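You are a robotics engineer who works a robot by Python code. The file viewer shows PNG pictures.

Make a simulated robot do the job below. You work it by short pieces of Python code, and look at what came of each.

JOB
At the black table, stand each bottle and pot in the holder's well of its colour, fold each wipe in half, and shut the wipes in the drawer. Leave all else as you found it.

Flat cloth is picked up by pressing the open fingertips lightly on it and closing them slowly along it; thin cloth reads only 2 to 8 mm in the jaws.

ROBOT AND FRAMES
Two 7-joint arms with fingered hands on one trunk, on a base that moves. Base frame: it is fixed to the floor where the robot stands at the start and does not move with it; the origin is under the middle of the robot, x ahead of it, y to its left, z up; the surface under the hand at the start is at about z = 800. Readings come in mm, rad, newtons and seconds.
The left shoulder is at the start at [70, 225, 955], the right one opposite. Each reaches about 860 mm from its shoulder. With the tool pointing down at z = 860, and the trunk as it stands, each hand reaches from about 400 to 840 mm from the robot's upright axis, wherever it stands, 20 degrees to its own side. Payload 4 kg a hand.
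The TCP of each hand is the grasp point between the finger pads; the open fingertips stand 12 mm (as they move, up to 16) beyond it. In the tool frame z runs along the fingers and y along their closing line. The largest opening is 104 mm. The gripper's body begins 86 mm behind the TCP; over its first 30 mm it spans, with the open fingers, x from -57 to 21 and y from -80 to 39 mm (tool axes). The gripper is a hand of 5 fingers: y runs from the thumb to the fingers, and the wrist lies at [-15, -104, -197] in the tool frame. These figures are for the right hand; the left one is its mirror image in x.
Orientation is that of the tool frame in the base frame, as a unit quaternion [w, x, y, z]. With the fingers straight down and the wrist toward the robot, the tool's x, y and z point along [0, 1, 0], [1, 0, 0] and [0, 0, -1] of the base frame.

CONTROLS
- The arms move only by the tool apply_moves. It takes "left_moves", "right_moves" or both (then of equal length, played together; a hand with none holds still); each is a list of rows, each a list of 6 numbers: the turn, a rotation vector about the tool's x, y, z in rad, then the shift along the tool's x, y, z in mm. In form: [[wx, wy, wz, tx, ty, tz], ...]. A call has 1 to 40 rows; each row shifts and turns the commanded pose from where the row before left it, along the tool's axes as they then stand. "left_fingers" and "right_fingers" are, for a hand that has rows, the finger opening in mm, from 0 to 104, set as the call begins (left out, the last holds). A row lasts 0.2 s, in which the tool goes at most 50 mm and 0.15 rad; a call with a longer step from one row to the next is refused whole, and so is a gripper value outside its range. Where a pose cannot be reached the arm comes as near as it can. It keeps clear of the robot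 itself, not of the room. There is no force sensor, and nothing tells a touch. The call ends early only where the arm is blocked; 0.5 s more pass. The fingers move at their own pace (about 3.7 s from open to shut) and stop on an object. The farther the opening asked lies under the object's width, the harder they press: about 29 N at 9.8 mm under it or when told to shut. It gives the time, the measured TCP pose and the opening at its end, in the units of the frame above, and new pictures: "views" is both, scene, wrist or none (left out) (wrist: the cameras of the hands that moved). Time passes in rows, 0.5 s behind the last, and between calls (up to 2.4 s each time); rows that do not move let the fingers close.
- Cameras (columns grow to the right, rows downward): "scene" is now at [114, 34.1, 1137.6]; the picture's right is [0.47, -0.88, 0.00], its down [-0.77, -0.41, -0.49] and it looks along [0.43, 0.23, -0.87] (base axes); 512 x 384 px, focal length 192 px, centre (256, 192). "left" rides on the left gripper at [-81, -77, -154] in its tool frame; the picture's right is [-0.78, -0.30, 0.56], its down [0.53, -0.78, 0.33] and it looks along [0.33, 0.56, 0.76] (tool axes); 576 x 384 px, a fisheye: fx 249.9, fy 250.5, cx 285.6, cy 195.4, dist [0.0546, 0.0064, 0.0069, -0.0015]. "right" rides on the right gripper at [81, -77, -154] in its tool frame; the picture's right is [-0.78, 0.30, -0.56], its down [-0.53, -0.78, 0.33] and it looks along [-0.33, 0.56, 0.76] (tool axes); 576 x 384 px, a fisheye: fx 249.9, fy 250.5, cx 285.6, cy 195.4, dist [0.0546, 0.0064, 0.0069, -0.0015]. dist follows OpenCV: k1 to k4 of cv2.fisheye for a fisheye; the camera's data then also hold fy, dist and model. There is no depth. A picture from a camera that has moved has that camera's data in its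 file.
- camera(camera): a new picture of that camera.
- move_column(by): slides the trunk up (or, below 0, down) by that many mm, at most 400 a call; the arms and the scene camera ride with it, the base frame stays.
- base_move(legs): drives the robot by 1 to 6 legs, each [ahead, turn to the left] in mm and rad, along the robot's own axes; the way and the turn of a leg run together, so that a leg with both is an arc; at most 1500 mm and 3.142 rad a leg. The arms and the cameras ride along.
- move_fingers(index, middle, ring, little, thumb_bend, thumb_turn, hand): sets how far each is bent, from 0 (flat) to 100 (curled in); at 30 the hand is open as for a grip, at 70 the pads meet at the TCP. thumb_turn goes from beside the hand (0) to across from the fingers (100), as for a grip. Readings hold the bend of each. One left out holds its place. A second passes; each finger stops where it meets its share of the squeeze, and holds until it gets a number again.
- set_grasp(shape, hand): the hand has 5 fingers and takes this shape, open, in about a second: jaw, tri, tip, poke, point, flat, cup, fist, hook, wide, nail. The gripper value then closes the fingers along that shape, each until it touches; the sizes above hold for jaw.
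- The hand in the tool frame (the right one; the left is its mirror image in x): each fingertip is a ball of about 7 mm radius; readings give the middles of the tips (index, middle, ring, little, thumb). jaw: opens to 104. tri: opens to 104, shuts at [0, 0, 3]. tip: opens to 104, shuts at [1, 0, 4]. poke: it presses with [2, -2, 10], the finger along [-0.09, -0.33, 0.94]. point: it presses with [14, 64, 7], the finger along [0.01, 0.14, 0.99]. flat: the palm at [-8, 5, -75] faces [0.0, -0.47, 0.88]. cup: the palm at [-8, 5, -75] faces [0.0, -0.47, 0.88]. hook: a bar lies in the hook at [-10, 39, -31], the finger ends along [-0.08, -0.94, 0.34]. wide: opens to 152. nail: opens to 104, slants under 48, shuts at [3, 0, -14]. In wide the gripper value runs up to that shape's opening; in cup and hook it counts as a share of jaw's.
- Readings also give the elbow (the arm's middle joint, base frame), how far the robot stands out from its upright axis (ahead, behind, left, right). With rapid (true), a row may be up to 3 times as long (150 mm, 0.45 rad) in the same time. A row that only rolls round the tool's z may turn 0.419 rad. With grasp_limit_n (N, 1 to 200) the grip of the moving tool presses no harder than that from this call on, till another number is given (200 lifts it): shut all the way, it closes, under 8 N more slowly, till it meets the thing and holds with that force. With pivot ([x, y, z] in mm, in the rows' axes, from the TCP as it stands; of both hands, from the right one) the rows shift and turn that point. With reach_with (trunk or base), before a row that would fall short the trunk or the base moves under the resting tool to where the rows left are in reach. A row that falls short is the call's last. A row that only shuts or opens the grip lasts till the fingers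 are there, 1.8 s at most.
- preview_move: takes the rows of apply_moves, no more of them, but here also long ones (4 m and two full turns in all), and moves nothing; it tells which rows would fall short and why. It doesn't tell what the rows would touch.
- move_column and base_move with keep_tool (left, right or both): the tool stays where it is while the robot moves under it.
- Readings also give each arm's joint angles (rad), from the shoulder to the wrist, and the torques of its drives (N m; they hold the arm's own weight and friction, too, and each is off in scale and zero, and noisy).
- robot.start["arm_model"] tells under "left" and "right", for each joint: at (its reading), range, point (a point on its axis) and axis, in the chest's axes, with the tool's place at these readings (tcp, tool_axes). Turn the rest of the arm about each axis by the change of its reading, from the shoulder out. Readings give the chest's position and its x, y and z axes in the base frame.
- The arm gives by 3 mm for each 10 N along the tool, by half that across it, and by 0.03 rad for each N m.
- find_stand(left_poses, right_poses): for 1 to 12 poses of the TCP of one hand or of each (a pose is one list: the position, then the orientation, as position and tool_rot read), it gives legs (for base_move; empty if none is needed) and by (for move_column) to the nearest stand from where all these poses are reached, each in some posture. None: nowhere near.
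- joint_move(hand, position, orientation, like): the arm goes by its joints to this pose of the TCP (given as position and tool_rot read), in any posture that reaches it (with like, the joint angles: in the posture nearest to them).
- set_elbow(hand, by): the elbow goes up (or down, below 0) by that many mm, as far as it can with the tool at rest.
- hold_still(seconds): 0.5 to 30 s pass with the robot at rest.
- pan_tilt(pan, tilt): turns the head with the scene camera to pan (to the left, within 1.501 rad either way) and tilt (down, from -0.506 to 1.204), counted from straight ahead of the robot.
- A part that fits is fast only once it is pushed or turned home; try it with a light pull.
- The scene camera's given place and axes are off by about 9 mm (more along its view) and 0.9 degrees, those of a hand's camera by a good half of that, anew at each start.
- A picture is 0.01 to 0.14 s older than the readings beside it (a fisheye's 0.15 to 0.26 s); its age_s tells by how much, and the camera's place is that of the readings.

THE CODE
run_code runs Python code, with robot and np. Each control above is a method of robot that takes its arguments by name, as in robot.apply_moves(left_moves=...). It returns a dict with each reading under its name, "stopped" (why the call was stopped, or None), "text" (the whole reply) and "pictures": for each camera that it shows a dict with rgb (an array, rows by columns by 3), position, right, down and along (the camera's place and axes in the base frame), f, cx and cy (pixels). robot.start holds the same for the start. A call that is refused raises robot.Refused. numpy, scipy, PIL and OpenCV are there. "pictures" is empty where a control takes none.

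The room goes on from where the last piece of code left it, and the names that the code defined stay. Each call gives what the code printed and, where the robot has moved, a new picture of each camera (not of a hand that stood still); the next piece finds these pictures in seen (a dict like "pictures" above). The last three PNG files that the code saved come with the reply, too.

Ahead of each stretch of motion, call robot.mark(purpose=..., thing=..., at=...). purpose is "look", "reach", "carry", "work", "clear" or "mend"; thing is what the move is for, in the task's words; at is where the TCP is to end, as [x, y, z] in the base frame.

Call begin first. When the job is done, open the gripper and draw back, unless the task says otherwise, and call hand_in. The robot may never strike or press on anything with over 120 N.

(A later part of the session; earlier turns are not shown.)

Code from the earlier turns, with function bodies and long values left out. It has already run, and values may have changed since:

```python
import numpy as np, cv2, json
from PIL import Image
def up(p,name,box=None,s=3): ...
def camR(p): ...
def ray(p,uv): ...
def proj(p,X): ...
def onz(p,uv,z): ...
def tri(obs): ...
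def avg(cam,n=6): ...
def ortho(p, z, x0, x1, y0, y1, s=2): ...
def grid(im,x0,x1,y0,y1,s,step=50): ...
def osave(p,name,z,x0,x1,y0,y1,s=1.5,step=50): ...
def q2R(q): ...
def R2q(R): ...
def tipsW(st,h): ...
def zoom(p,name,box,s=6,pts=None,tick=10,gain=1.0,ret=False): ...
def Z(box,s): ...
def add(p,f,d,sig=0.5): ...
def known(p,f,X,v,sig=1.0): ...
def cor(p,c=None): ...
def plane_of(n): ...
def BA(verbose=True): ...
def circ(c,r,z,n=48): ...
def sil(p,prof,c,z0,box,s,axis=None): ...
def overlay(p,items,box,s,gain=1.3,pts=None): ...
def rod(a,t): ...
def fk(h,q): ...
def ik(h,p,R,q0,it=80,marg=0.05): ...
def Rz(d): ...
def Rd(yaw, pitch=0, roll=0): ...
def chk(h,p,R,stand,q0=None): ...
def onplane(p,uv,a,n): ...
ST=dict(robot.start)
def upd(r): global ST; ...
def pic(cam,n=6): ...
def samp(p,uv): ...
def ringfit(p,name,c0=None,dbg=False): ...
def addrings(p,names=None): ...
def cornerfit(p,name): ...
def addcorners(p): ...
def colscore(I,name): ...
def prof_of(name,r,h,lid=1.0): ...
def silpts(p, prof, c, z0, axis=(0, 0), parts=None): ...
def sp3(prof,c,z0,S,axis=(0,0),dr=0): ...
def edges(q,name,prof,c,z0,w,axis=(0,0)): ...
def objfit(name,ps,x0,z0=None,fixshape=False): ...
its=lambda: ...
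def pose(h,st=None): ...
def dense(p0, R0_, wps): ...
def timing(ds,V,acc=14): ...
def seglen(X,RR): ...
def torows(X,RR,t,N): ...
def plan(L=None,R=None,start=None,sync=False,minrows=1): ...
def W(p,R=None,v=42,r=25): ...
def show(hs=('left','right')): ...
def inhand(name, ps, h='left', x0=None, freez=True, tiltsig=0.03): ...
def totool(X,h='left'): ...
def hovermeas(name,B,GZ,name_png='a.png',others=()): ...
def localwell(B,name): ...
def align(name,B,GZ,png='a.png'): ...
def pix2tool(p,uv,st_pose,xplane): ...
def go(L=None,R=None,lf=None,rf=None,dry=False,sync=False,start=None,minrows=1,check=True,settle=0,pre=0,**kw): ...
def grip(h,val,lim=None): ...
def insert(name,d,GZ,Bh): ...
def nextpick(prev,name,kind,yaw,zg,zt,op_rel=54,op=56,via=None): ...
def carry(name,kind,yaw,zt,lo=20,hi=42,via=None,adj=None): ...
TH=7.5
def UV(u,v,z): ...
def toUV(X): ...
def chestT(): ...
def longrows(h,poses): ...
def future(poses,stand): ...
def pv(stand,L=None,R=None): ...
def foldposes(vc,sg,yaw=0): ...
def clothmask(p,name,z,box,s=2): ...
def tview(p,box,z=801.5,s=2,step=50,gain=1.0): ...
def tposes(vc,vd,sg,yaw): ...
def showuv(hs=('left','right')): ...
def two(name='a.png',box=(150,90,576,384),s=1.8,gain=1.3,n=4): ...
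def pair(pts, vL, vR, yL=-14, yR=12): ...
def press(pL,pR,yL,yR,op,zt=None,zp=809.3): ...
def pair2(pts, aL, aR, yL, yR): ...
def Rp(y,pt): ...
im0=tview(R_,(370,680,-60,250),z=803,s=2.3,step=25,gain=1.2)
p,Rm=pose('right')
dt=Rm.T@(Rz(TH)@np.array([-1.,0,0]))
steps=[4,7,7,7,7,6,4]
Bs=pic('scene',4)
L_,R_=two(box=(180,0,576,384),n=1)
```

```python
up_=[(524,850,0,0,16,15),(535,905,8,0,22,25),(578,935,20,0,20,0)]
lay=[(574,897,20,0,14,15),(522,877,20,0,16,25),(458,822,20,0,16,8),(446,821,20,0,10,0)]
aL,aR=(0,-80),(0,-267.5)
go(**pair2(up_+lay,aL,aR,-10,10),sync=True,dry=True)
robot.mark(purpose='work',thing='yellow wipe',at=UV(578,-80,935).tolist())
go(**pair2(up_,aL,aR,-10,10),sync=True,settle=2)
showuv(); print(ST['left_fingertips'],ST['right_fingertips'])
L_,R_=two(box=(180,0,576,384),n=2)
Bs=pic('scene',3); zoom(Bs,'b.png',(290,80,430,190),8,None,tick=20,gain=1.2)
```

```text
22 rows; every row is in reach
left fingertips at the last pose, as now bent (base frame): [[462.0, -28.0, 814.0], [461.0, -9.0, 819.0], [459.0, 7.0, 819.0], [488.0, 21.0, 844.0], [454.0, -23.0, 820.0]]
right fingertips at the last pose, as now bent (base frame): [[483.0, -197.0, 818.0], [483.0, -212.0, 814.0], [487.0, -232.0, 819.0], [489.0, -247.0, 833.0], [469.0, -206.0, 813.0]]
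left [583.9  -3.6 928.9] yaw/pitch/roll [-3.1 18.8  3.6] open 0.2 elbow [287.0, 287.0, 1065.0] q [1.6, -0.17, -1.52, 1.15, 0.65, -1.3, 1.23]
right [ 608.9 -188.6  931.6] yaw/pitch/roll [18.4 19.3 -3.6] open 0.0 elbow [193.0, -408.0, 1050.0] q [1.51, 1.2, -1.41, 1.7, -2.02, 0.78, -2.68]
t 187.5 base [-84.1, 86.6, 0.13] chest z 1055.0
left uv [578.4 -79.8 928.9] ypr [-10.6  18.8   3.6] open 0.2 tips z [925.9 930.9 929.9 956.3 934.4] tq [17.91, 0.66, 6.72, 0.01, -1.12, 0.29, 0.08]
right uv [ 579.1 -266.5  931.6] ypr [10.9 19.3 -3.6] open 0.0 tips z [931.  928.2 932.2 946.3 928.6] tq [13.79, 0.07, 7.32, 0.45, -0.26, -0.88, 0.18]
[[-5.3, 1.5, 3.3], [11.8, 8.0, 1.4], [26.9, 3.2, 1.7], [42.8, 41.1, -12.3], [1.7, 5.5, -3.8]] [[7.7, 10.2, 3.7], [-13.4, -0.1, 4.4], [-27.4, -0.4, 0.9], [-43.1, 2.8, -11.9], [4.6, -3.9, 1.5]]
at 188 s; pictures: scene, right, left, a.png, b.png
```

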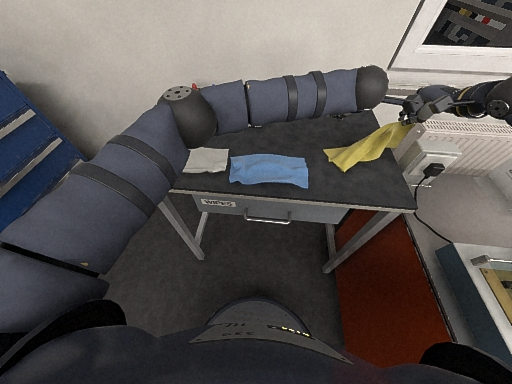

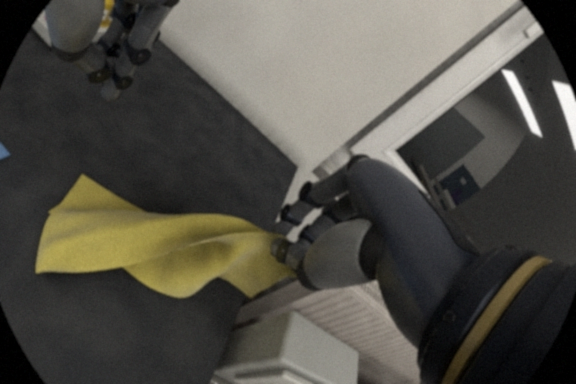

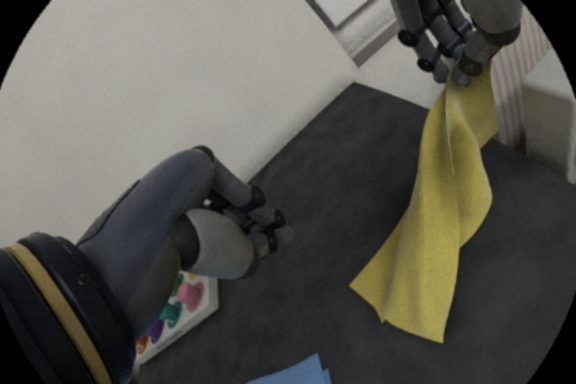

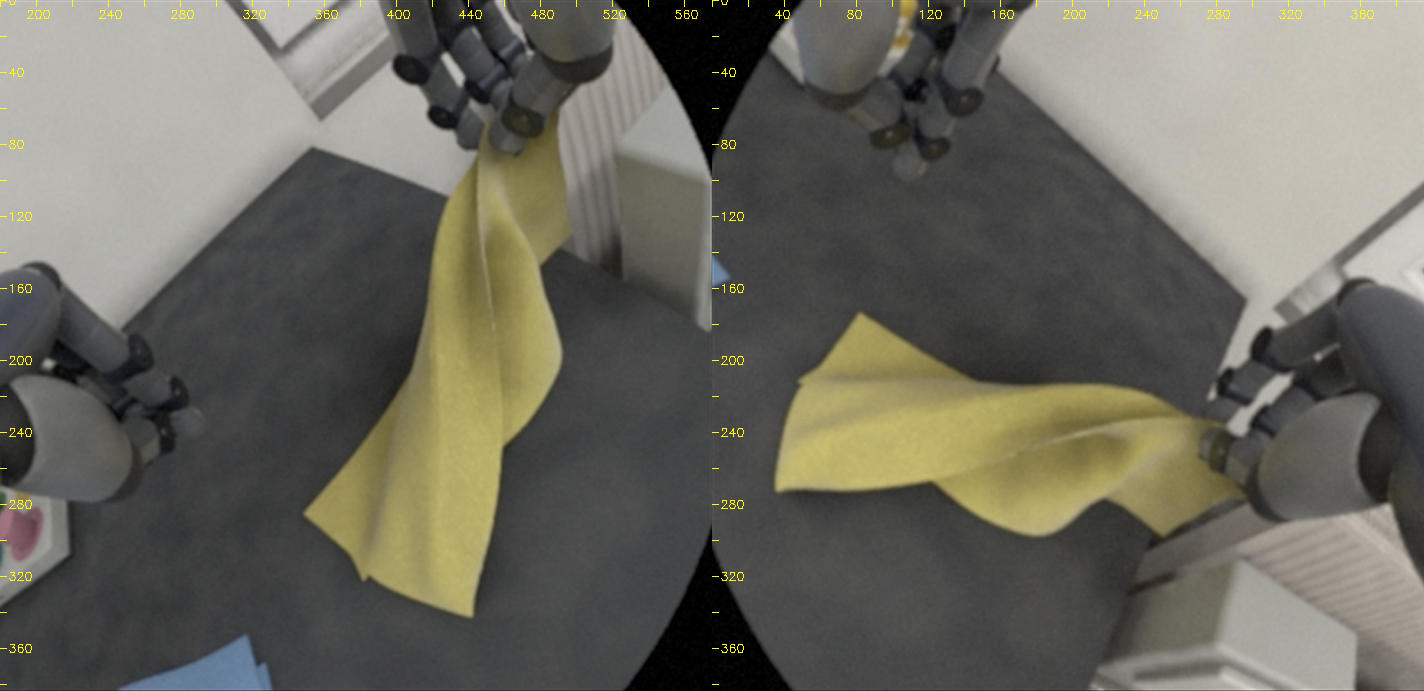

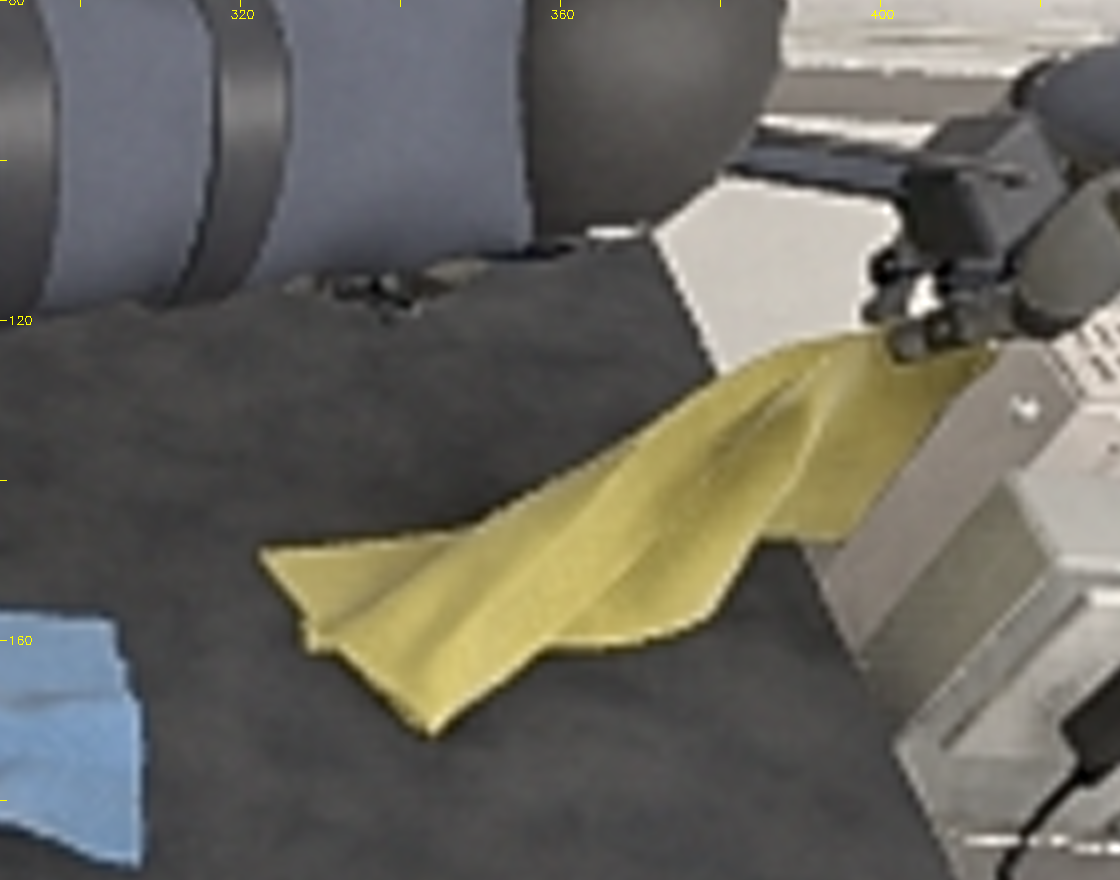

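```python
L_=pic('left',6); R_=pic('right',6); Bs=pic('scene',5)
zoom(L_,'a.png',(320,60,520,360),5,gain=1.1,tick=10); zoom(R_,'b.png',(20,160,310,320),5,gain=1.1,tick=10)
Image.fromarray(np.hstack([tview(p,(400,710,-325,-15),z=803,s=2.3,step=25,gain=1.0) for p in (L_,R_)])).save('c.png')
for nm,a,b,c in (('far L',(348,285.5),(82.3,173.5),(322.5,148.6)),('notch',(381.5,322.5),(47.8,211.7),(328.5,161.5)),('near L',(442.3,342.8),(35.3,273),(344,172.2)),('near bulge',(492,198),(183,297),(379,157))):
    X,e=tri([(cor(L_),a),(cor(R_),b),(cor(Bs),c)]); print(nm,toUV(X),e)
```

```text
far L [587.8 -72.5 802.9] [array([-0.5, -0.4]), array([-0.1, -0.3]), array([0.1, 0.3])]
notch [529.8 -85.8 801.2] [array([0.1, 0.1]), array([0. , 0.3]), array([-0.1, -0.1])]
near L [ 480.4 -124.9  807.8] [array([0.1, 0.2]), array([0.2, 0.4]), array([-0.1, -0.1])]
near bulge [ 547.4 -240.5  820.4] [array([ 0.5, -1.1]), array([-0.5,  1. ]), array([-0.5, -0.2])]
at 188 s; pictures: a.png, b.png, c.png
```

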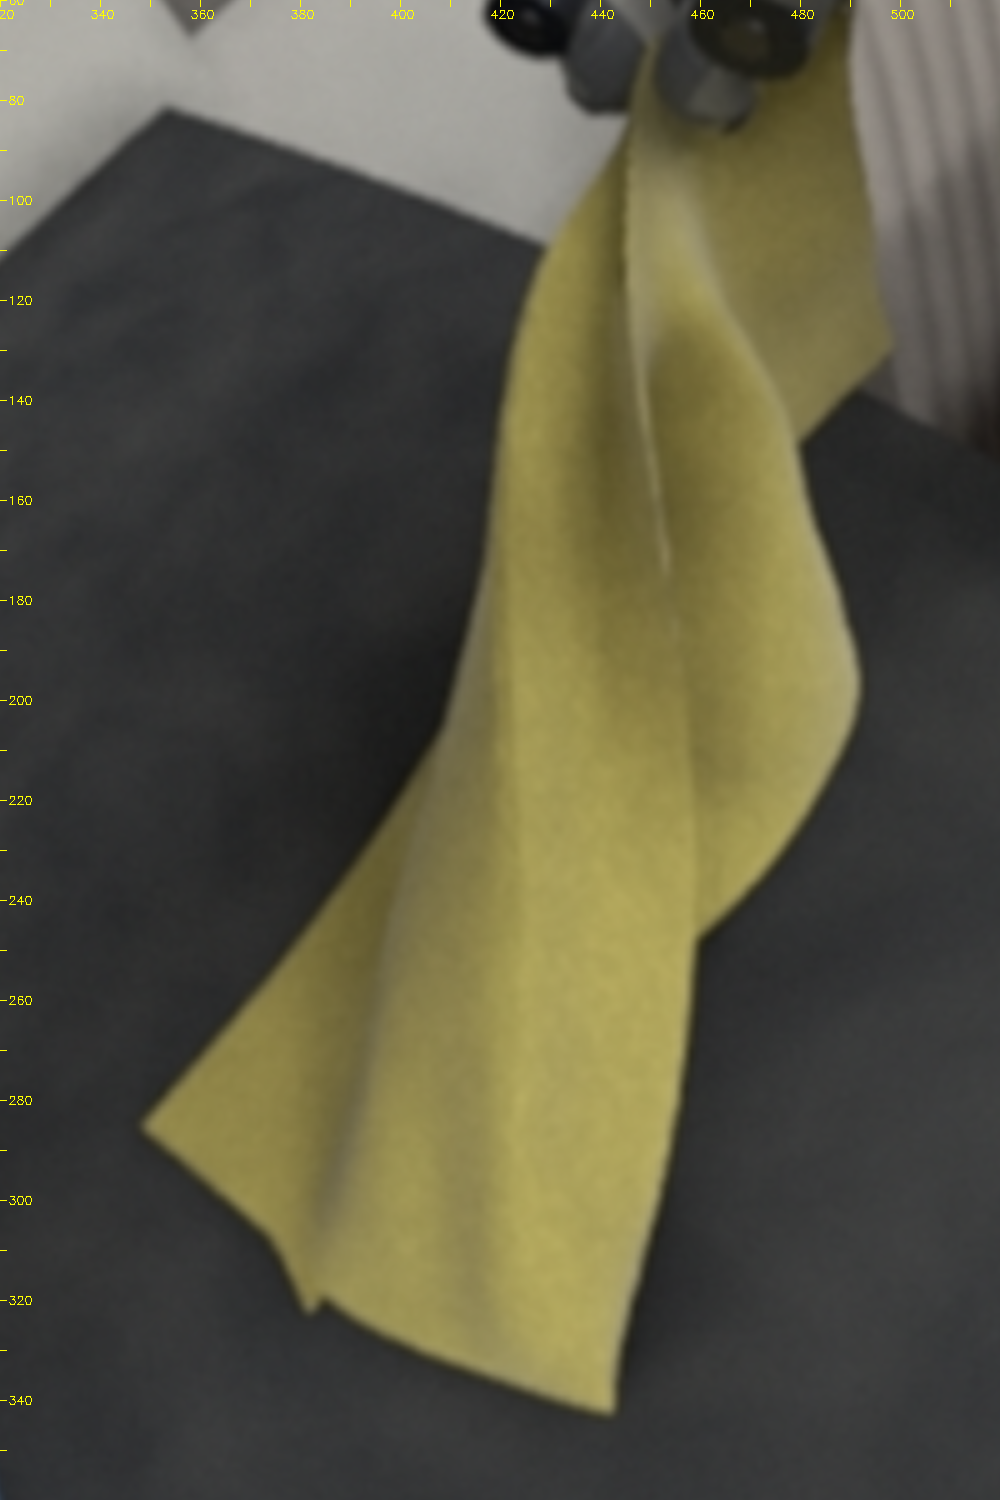

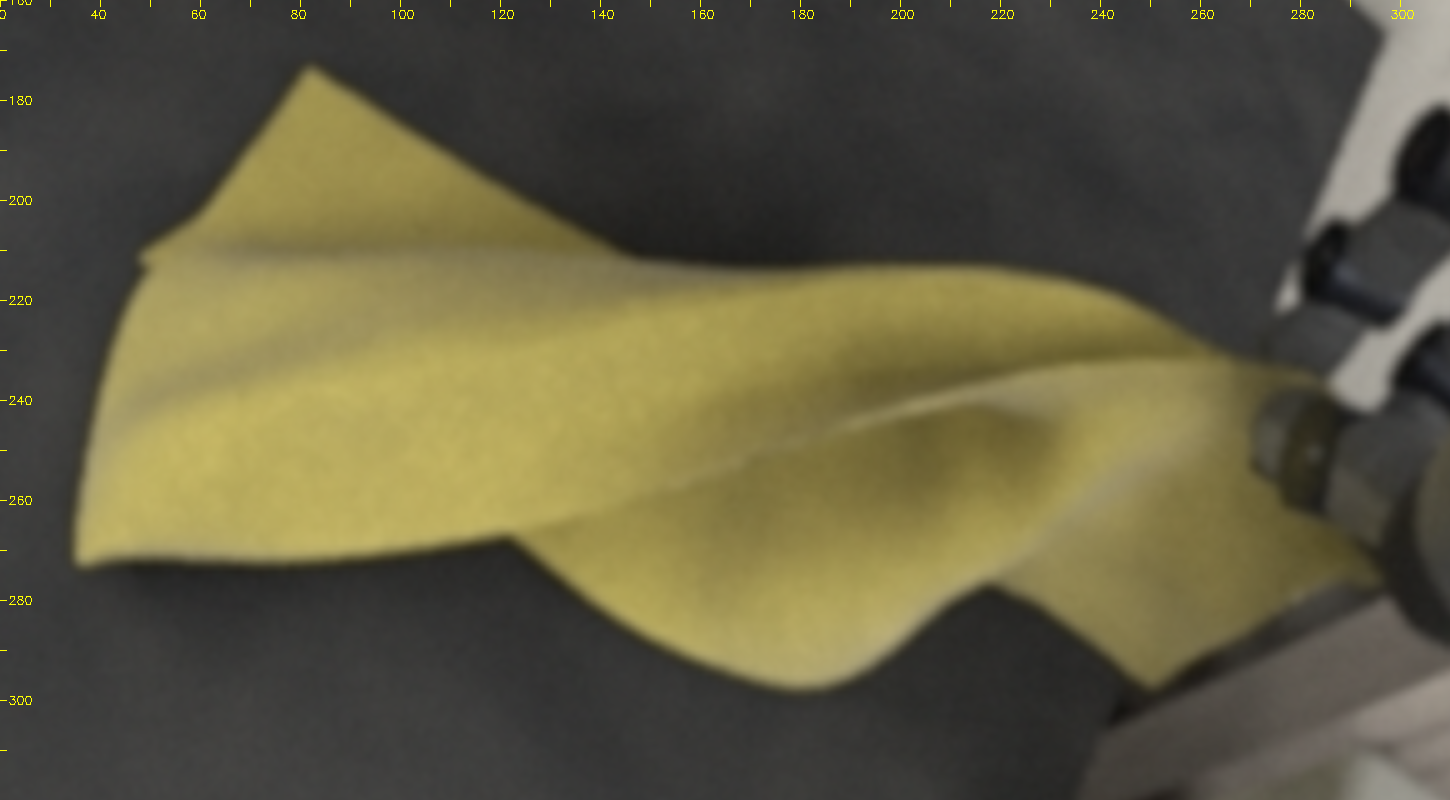

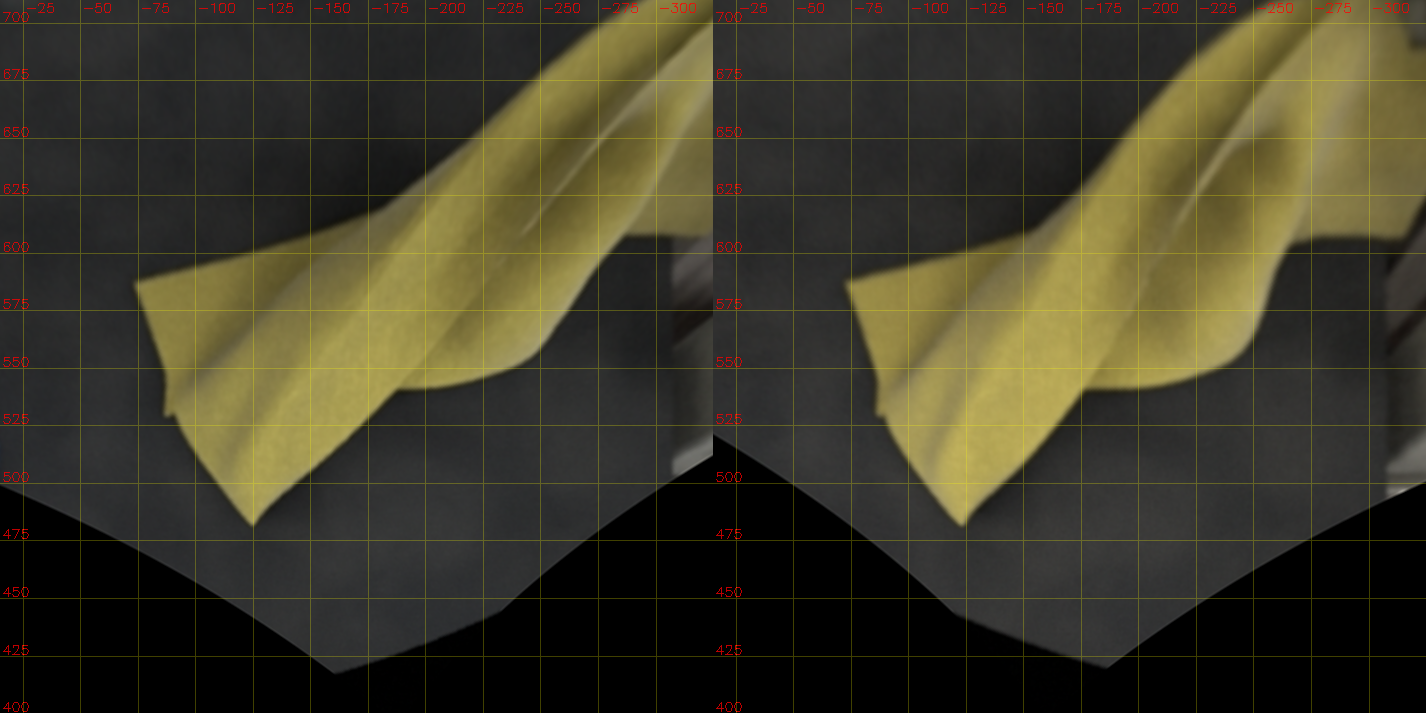

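```python
robot.mark(purpose='mend',thing='yellow wipe',at=UV(497,-138,812).tolist())
go(L=[W(UV(505,-120,895),Rp(-5,4),v=30,r=20),W(UV(494,-138,850),Rp(-4,0),v=18,r=10),W(UV(494,-138,815),Rp(-4,0),v=10)],lf=54,settle=2)
showuv(['left']); print(toUV(tipsW(ST,'left')))
L_=pic('left',4); R_=pic('right',4)
zoom(L_,'a.png',(200,100,480,350),5,gain=1.1,tick=10); zoom(R_,'b.png',(0,130,310,330),4.5,gain=1.1,tick=10)
```

```text
13 rows; left hand would fall short: row 10, 11 (row 10: the arm would meet the robot's body; short by 10.0 mm and 0.0 rad; the last pose is in reach with the trunk moved by -50.0 mm; with reach_with the robot looks for a place from which the rows are in reach)
left fingertips at the last pose, as now bent (base frame): [[510.0, -77.0, 812.0], [515.0, -59.0, 813.0], [510.0, -44.0, 814.0], [547.0, -26.0, 827.0], [513.0, -69.0, 818.0]]
Traceback (most recent call last):
  File "code78", line 3, in <module>
    go(L=[W(UV(505,-120,895),Rp(-5,4),v=30,r=20),W(UV(494,-138,850),Rp(-4,0),v=18,r=10),W(UV(494,-138,815),Rp(-4,0),v=10)],lf=54,settle=2)
    ~~^^^^^^^^^^^^^^^^^^^^^^^^^^^^^^^^^^^^^^^^^^^^^^^^^^^^^^^^^^^^^^^^^^^^^^^^^^^^^^^^^^^^^^^^^^^^^^^^^^^^^^^^^^^^^^^^^^^^^^^^^^^^^^^^^^^^
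  File "code25", line 10, in go
    if not dry: raise Exception('not in reach')
                ^^^^^^^^^^^^^^^^^^^^^^^^^^^^^^^
Exception: not in reach
at 188 s; pictures: scene
```

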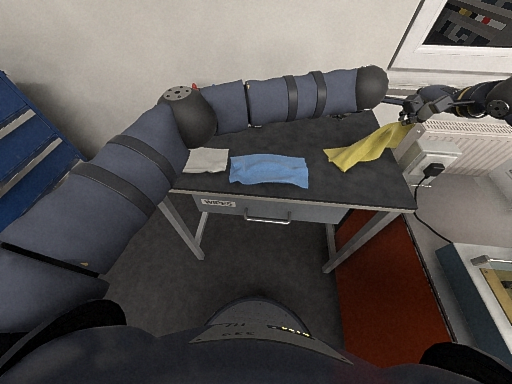

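```python
showuv(); print(ST['time_s'])
for yw in (-10,-15,-20):
    print(yw,end=' ')
    go(L=[W(UV(505,-120,895),Rp(yw,4),v=30,r=20),W(UV(494,-138,850),Rp(yw,0),v=18,r=10),W(UV(494,-138,810.5),Rp(yw,0),v=10)],dry=True)
```

```text
left uv [578.4 -79.8 928.9] ypr [-10.6  18.8   3.6] open 0.2 tips z [925.9 930.9 929.9 956.3 934.4] tq [17.91, 0.66, 6.72, 0.01, -1.12, 0.29, 0.08]
right uv [ 579.1 -266.5  931.6] ypr [10.9 19.3 -3.6] open 0.0 tips z [931.  928.2 932.2 946.3 928.6] tq [13.79, 0.07, 7.32, 0.45, -0.26, -0.88, 0.18]
187.5
-10 11 rows; every row is in reach
left fingertips at the last pose, as now bent (base frame): [[509.0, -77.0, 807.0], [516.0, -60.0, 808.0], [513.0, -45.0, 809.0], [551.0, -30.0, 822.0], [513.0, -70.0, 813.0]]
-15 12 rows; every row is in reach
left fingertips at the last pose, as now bent (base frame): [[509.0, -78.0, 807.0], [517.0, -60.0, 808.0], [515.0, -45.0, 809.0], [555.0, -34.0, 822.0], [514.0, -70.0, 813.0]]
-20 12 rows; every row is in reach
left fingertips at the last pose, as now bent (base frame): [[508.0, -78.0, 807.0], [518.0, -61.0, 808.0], [517.0, -46.0, 809.0], [558.0, -39.0, 822.0], [514.0, -71.0, 813.0]]
at 188 s; pictures: scene
```

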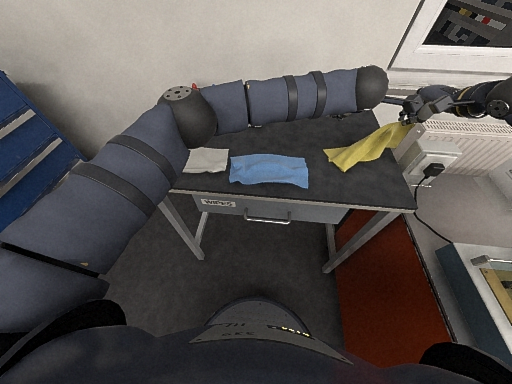

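```python
robot.mark(purpose='mend',thing='yellow wipe',at=UV(497,-139,812).tolist())
go(L=[W(UV(505,-120,895),Rp(-10,4),v=26,r=20),W(UV(496,-139,852),Rp(-10,0),v=16,r=10),W(UV(496,-139,812.5),Rp(-10,0),v=9)],lf=54,settle=2)
showuv(['left']); print(toUV(tipsW(ST,'left')))
L_=pic('left',4); R_=pic('right',4)
zoom(L_,'a.png',(200,100,480,350),5,gain=1.1,tick=10); zoom(R_,'b.png',(0,130,310,330),4.5,gain=1.1,tick=10)
```

```text
left [510.7 -72.7 813.8] yaw/pitch/roll [-2.6  0.6 -0.1] open 53.1 elbow [275.0, 229.0, 1021.0] q [1.46, -0.34, -1.57, 0.99, 0.84, -1.3, 1.25]
t 190.7 base [-84.1, 86.6, 0.13] chest z 1055.4
left uv [ 496.8 -138.7  813.8] ypr [-10.1   0.6  -0.1] open 53.1 tips z [809.9 809.8 814.  823.8 809.9] tq [14.86, -0.85, 5.07, 0.64, -0.28, 0.01, 0.05]
[[ 529.  -150.9  809.9]
 [ 532.1 -133.7  809.8]
 [ 535.1 -118.3  814. ]
 [ 538.1 -103.4  823.8]
 [ 462.4 -132.3  809.9]]
at 191 s; pictures: scene, left, a.png, b.png
```

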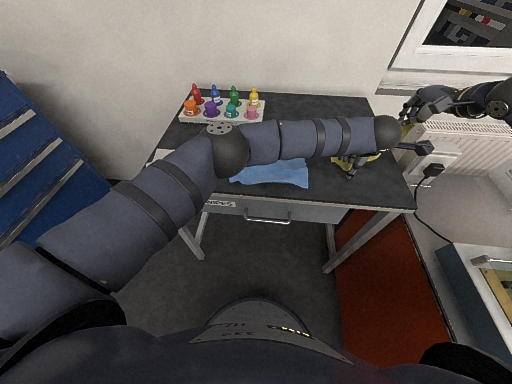

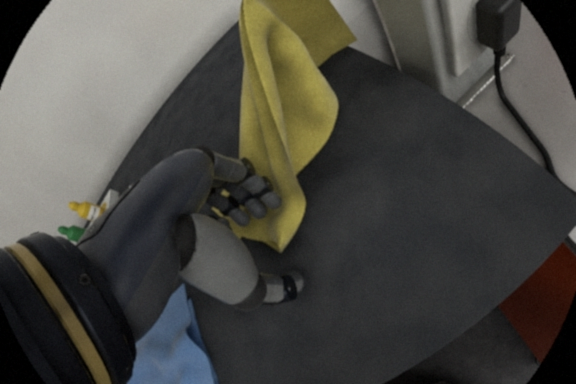

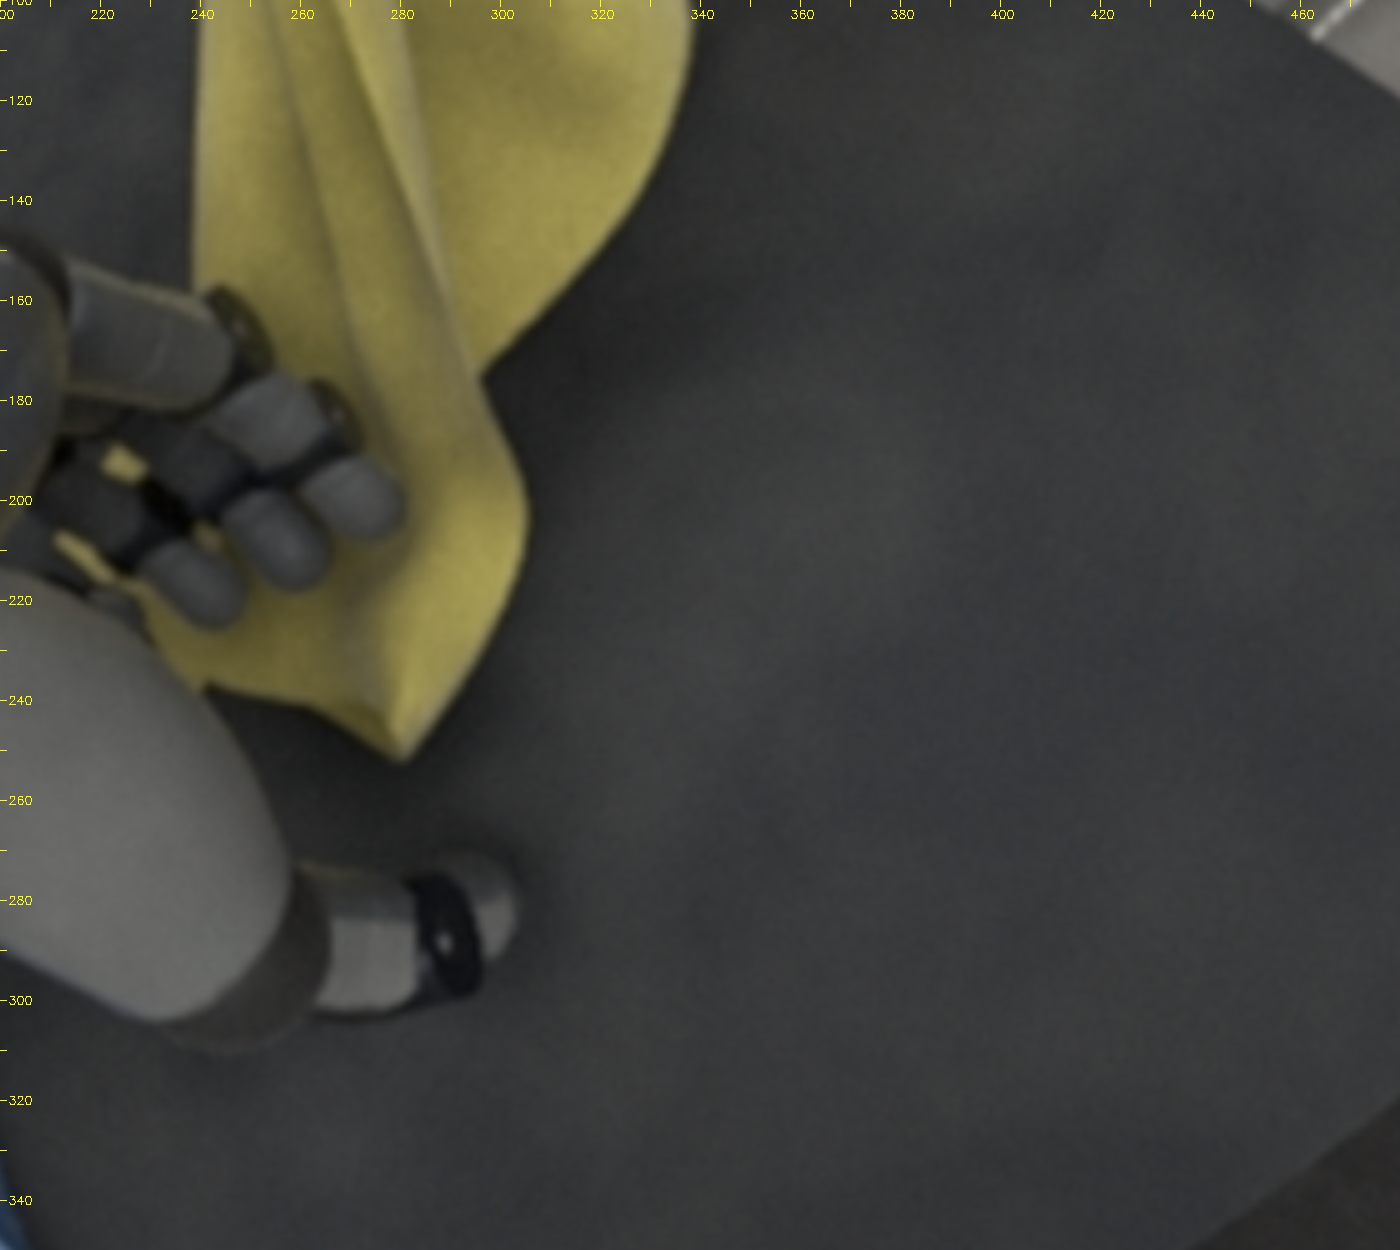

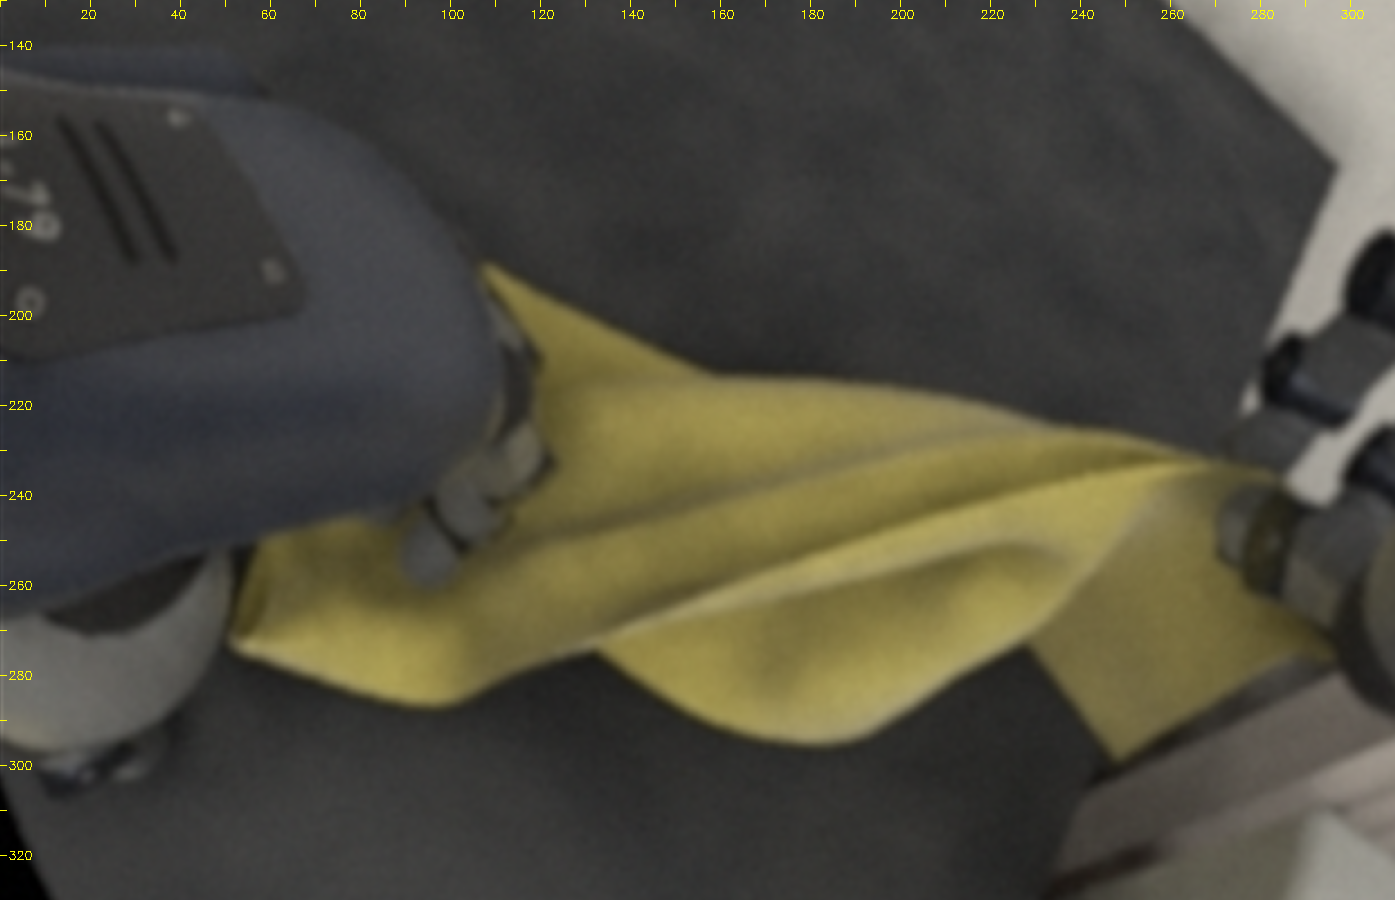

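```python
for nm,a,b in (('end',(280,252),(52,274)),('knee',(305,203),(97,287))):
    X,e=tri([(cor(L_),a),(cor(R_),b)]); print(nm,toUV(X),e,'tool',totool(X))
print('notch',toUV(onz(cor(L_),(240,238),802)),'edge',toUV(onz(cor(L_),(262,241),805)))
```

```text
end [ 488.3 -135.7  811.9] [array([ 0.4, -0.8]), array([-0.7, -0.2])] tool [ 1.5 -8.9  1.8]
knee [ 507.  -172.   810.8] [array([ 0., -0.]), array([-0., -0.])] tool [-30.9  15.8   3.2]
notch [ 531.4 -100.8  802. ] edge [ 510.9 -121.8  805. ]
at 191 s; pictures: none, as the robot has not moved
```

```python
robot.mark(purpose='mend',thing='yellow wipe',at=UV(500,-152,812).tolist())
go(L=[W(UV(497,-140,822),Rp(-11,0),v=7,r=4),W(UV(500,-152,822),Rp(-13,0),v=9,r=4),W(UV(500,-152,812.8),Rp(-13,0),v=6)])
showuv(['left'])
r=upd(robot.apply_moves(left_moves=[[0]*6]*13,left_fingers=0,grasp_limit_n=15))
showuv(); print(ST['left_fingertips'])
L_=pic('left',1); R_=pic('right',1)
zoom(L_,'a.png',(200,100,480,350),5,gain=1.1,tick=10); zoom(R_,'b.png',(0,130,310,330),4.5,gain=1.1,tick=10)
```

```text
5 rows; left hand would fall short: row 3, 4 (row 3: the arm would meet the robot's body; short by 3.0 mm and 0.017 rad; no clear posture reaches the last pose from here; it does with the base 100.0 mm ahead and 0.0 to the left; it does with the tool turned by [-0.017, -0.262, 0.0] rad about the base axes; with reach_with the robot looks for a place from which the rows are in reach)
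left fingertips at the last pose, as now bent (base frame): [[549.0, -94.0, 807.0], [550.0, -77.0, 807.0], [552.0, -61.0, 811.0], [553.0, -46.0, 821.0], [480.0, -82.0, 808.0]]
Traceback (most recent call last):
  File "code82", line 3, in <module>
    go(L=[W(UV(497,-140,822),Rp(-11,0),v=7,r=4),W(UV(500,-152,822),Rp(-13,0),v=9,r=4),W(UV(500,-152,812.8),Rp(-13,0),v=6)])
    ~~^^^^^^^^^^^^^^^^^^^^^^^^^^^^^^^^^^^^^^^^^^^^^^^^^^^^^^^^^^^^^^^^^^^^^^^^^^^^^^^^^^^^^^^^^^^^^^^^^^^^^^^^^^^^^^^^^^^^^
  File "code25", line 10, in go
    if not dry: raise Exception('not in reach')
                ^^^^^^^^^^^^^^^^^^^^^^^^^^^^^^^
Exception: not in reach
at 191 s; pictures: scene
```

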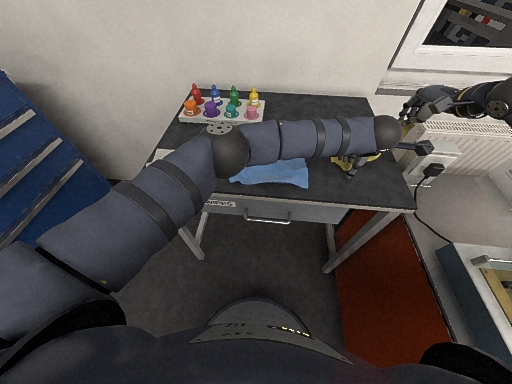

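```python
showuv(['left','right'])
import inspect
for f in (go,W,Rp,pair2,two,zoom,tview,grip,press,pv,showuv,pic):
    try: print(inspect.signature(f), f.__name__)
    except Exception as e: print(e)
L_,R_=two('y_now.png',(0,0,576,384),1)
p=pic('scene',1)
from PIL import Image
Image.fromarray(p['rgb']).resize((1024,768),Image.LANCZOS).save('sc.png')
```

```text
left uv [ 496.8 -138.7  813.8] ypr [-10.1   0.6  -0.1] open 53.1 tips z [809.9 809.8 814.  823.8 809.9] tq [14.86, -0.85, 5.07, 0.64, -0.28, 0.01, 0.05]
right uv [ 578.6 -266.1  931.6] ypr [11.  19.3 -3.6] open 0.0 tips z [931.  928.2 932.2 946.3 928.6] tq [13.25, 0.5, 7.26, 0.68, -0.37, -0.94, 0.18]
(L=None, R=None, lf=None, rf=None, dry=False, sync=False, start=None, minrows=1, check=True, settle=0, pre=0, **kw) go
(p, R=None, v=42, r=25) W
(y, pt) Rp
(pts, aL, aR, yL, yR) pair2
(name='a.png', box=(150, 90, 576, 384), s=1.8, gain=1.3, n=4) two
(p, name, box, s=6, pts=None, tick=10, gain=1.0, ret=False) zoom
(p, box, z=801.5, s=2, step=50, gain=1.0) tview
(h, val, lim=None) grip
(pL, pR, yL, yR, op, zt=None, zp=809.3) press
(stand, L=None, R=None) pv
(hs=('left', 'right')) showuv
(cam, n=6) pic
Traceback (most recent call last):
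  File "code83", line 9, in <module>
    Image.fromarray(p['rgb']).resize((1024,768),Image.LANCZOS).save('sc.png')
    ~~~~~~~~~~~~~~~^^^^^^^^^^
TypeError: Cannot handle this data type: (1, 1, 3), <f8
at 191 s; pictures: y_now.png
```

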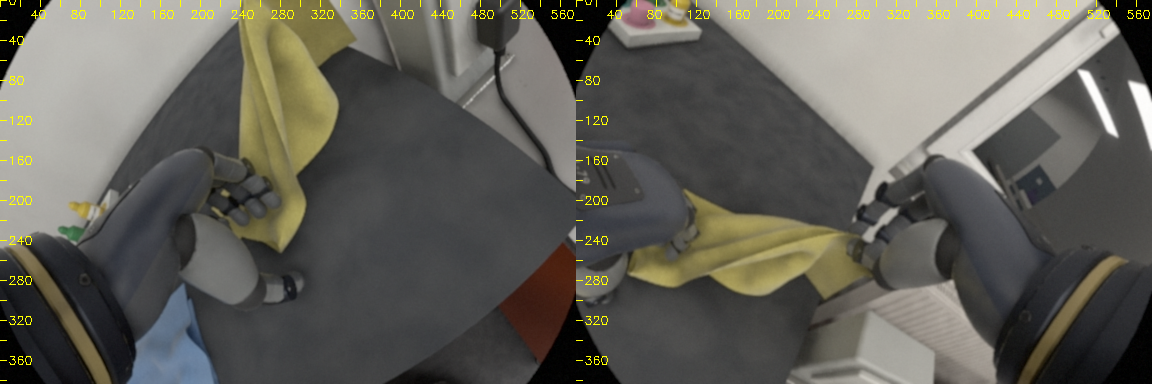

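```python
import inspect
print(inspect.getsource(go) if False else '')
p=pic('scene',4)
Image.fromarray(np.clip(p['rgb'],0,255).astype(np.uint8)).resize((1024,768),Image.LANCZOS).save('sc.png')
Lp=pic('left',6)
zoom(Lp,'l.png',(160,0,400,330),s=3.5,gain=1.3)
Rq=pic('right',6)
zoom(Rq,'r.png',(0,130,340,330),s=3.5,gain=1.3)
```

```text
at 191 s; pictures: sc.png, l.png, r.png
```

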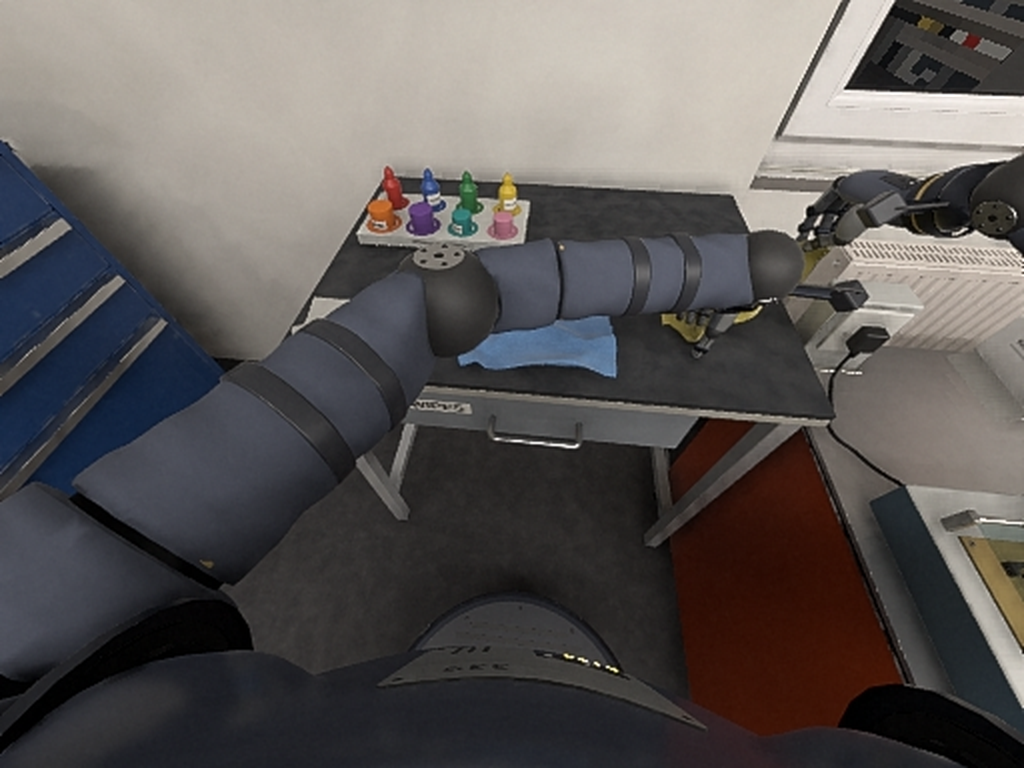

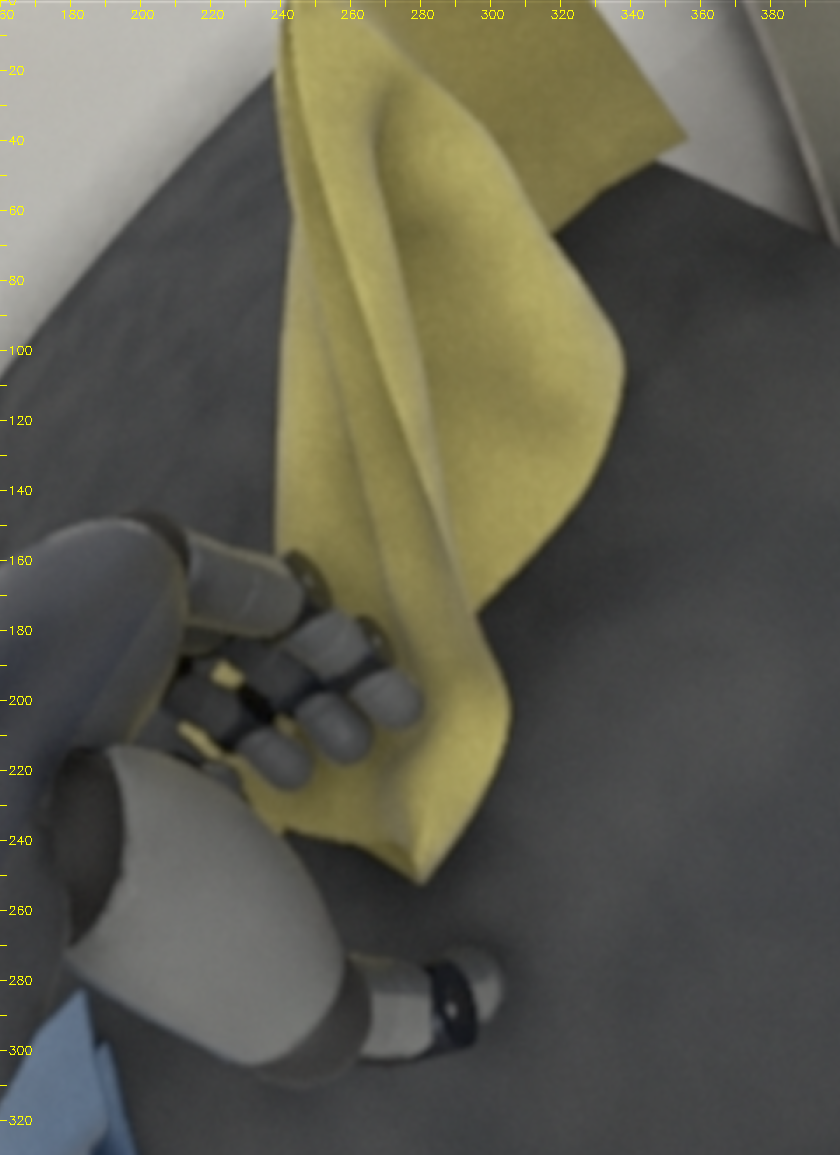

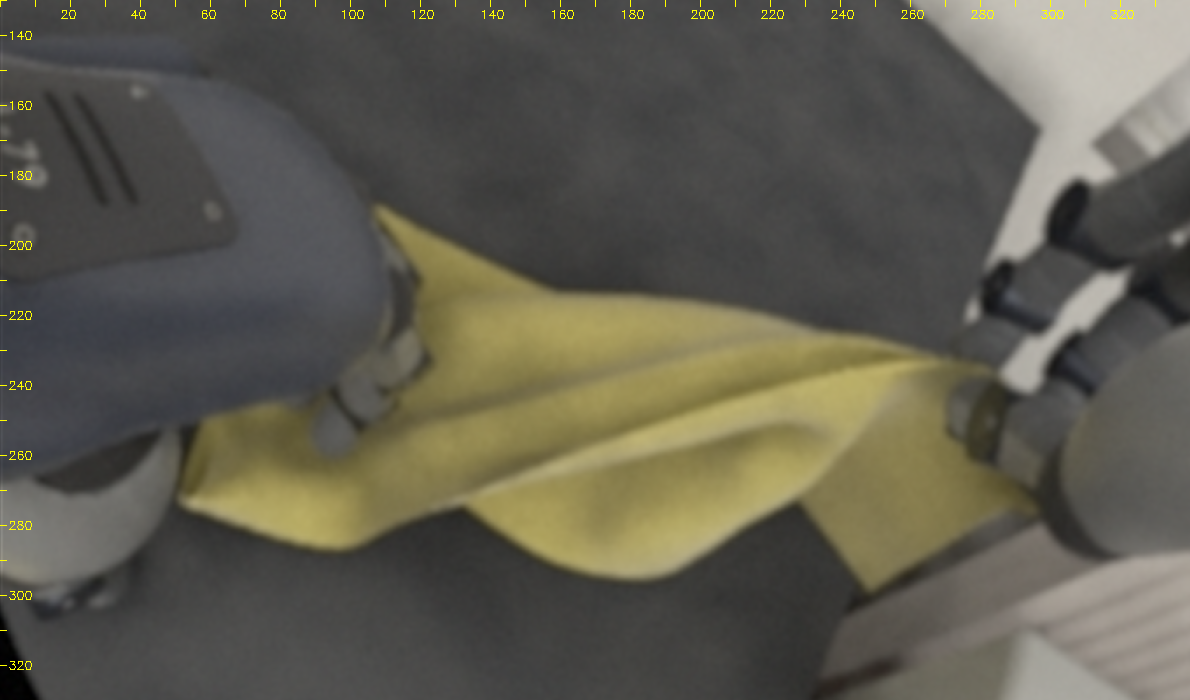

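```python
for (u,v,y,pt) in [(499,-150,-20,0),(499,-150,-16,5),(499,-150,-14,10),(499,-152,-20,5),(499,-148,-15,0),(501,-154,-22,5),(499,-150,-12,15)]:
    try:
        r=go(L=[W(UV(496.8+(u-496.8)*0.5,-138.7+(v+138.7)*0.5,819),Rp((y-10)/2,pt/2),v=10,r=3),W(UV(u,v,812),Rp(y,pt),v=8,r=0)],dry=True)
        print((u,v,y,pt),'ok')
    except Exception as e:
        print((u,v,y,pt),str(e)[:300])
print(tipsW(ST,'left'))
print([toUV(t).round(1) for t in tipsW(ST,'left')])
```

```text
7 rows; every row is in reach
left fingertips at the last pose, as now bent (base frame): [[546.0, -96.0, 806.0], [550.0, -80.0, 806.0], [553.0, -64.0, 810.0], [556.0, -50.0, 820.0], [480.0, -75.0, 807.0]]
(499, -150, -20, 0) ok
6 rows; every row is in reach
left fingertips at the last pose, as now bent (base frame): [[547.0, -94.0, 809.0], [549.0, -77.0, 809.0], [552.0, -61.0, 813.0], [553.0, -47.0, 824.0], [480.0, -78.0, 804.0]]
(499, -150, -16, 5) ok
8 rows; every row is in reach
left fingertips at the last pose, as now bent (base frame): [[547.0, -93.0, 812.0], [549.0, -76.0, 812.0], [550.0, -60.0, 817.0], [550.0, -45.0, 827.0], [480.0, -79.0, 802.0]]
(499, -150, -14, 10) ok
8 rows; every row is in reach
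left fingertips at the last pose, as now bent (base frame): [[546.0, -98.0, 809.0], [550.0, -82.0, 809.0], [553.0, -66.0, 814.0], [556.0, -52.0, 824.0], [480.0, -77.0, 805.0]]
(499, -152, -20, 5) ok
4 rows; every row is in reach
left fingertips at the last pose, as now bent (base frame): [[547.0, -91.0, 806.0], [549.0, -75.0, 806.0], [551.0, -59.0, 810.0], [553.0, -44.0, 820.0], [479.0, -76.0, 807.0]]
(499, -148, -15, 0) ok
9 rows; every row is in reach
left fingertips at the last pose, as now bent (base frame): [[548.0, -101.0, 808.0], [552.0, -85.0, 809.0], [556.0, -69.0, 814.0], [559.0, -55.0, 824.0], [483.0, -78.0, 804.0]]
(501, -154, -22, 5) ok
10 rows; every row is in reach
left fingertips at the last pose, as now bent (base frame): [[547.0, -92.0, 814.0], [549.0, -75.0, 815.0], [549.0, -59.0, 820.0], [547.0, -45.0, 831.0], [481.0, -80.0, 799.0]]
(499, -150, -12, 15) ok
[[544.1 -80.5 809.9]
 [545.  -63.1 809.8]
 [546.  -47.5 814. ]
 [547.  -32.3 823.8]
 [475.7 -70.8 809.9]]
[array([ 529. , -150.9,  809.9]), array([ 532.1, -133.7,  809.8]), array([ 535.1, -118.3,  814. ]), array([ 538.1, -103.4,  823.8]), array([ 462.4, -132.3,  809.9])]
at 191 s; pictures: scene
```

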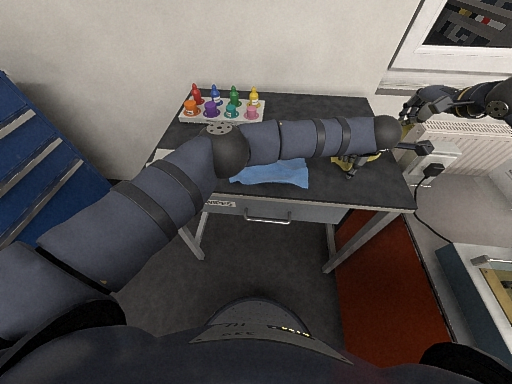

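```python
ok=None
for (u,v,y,pt) in [(502,-157,-19,3),(502,-157,-22,3),(501,-154,-22,3)]:
    L=[W(UV(496.8+(u-496.8)*0.5,-138.7+(v+138.7)*0.55,820),Rp((y-10)/2,pt/2),v=12,r=4),W(UV(u,v,813.5),Rp(y,pt),v=10,r=0)]
    try:
        go(L=L,dry=True); ok=(u,v,y,pt); break
    except Exception as e: print((u,v,y,pt),str(e)[:200])
print(ok)
robot.mark(purpose='mend',thing='yellow wipe',at=[float(x) for x in UV(u,v,812)])
go(L=L,settle=2)
showuv(['left','right'])
print([toUV(t).round(1) for t in tipsW(ST,'left')])
Lp=pic('left',4)
zoom(Lp,'l.png',(160,60,400,330),s=3.5,gain=1.3)
```

```text
6 rows; every row is in reach
left fingertips at the last pose, as now bent (base frame): [[550.0, -102.0, 809.0], [554.0, -86.0, 809.0], [557.0, -70.0, 814.0], [559.0, -55.0, 824.0], [484.0, -83.0, 807.0]]
(502, -157, -19, 3)
left [517.6 -89.9 813.7] yaw/pitch/roll [-11.5   2.4   1. ] open 55.1 elbow [273.0, 222.0, 1019.0] q [1.45, -0.36, -1.57, 0.94, 0.84, -1.19, 1.1]
t 193.2 base [-84.1, 86.6, 0.13] chest z 1055.4
left uv [ 501.4 -156.7  813.7] ypr [-19.    2.4   1. ] open 55.1 tips z [811.3 811.  815.5 825.6 808.6] tq [15.11, -1.53, 4.46, -0.16, -0.48, 0.1, -0.05]
right uv [ 578.3 -266.2  931.9] ypr [11.  19.5 -3.6] open 0.0 tips z [931.4 928.5 932.5 946.6 928.9] tq [13.2, 0.32, 7.12, 0.74, -0.33, -0.91, 0.17]
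[array([ 532.1, -172.5,  811.3]), array([ 537.2, -157.2,  811. ]), array([ 542.4, -142.4,  815.5]), array([ 547.2, -128.2,  825.6]), array([ 468.5, -145. ,  808.6])]
at 194 s; pictures: scene, left, l.png
```

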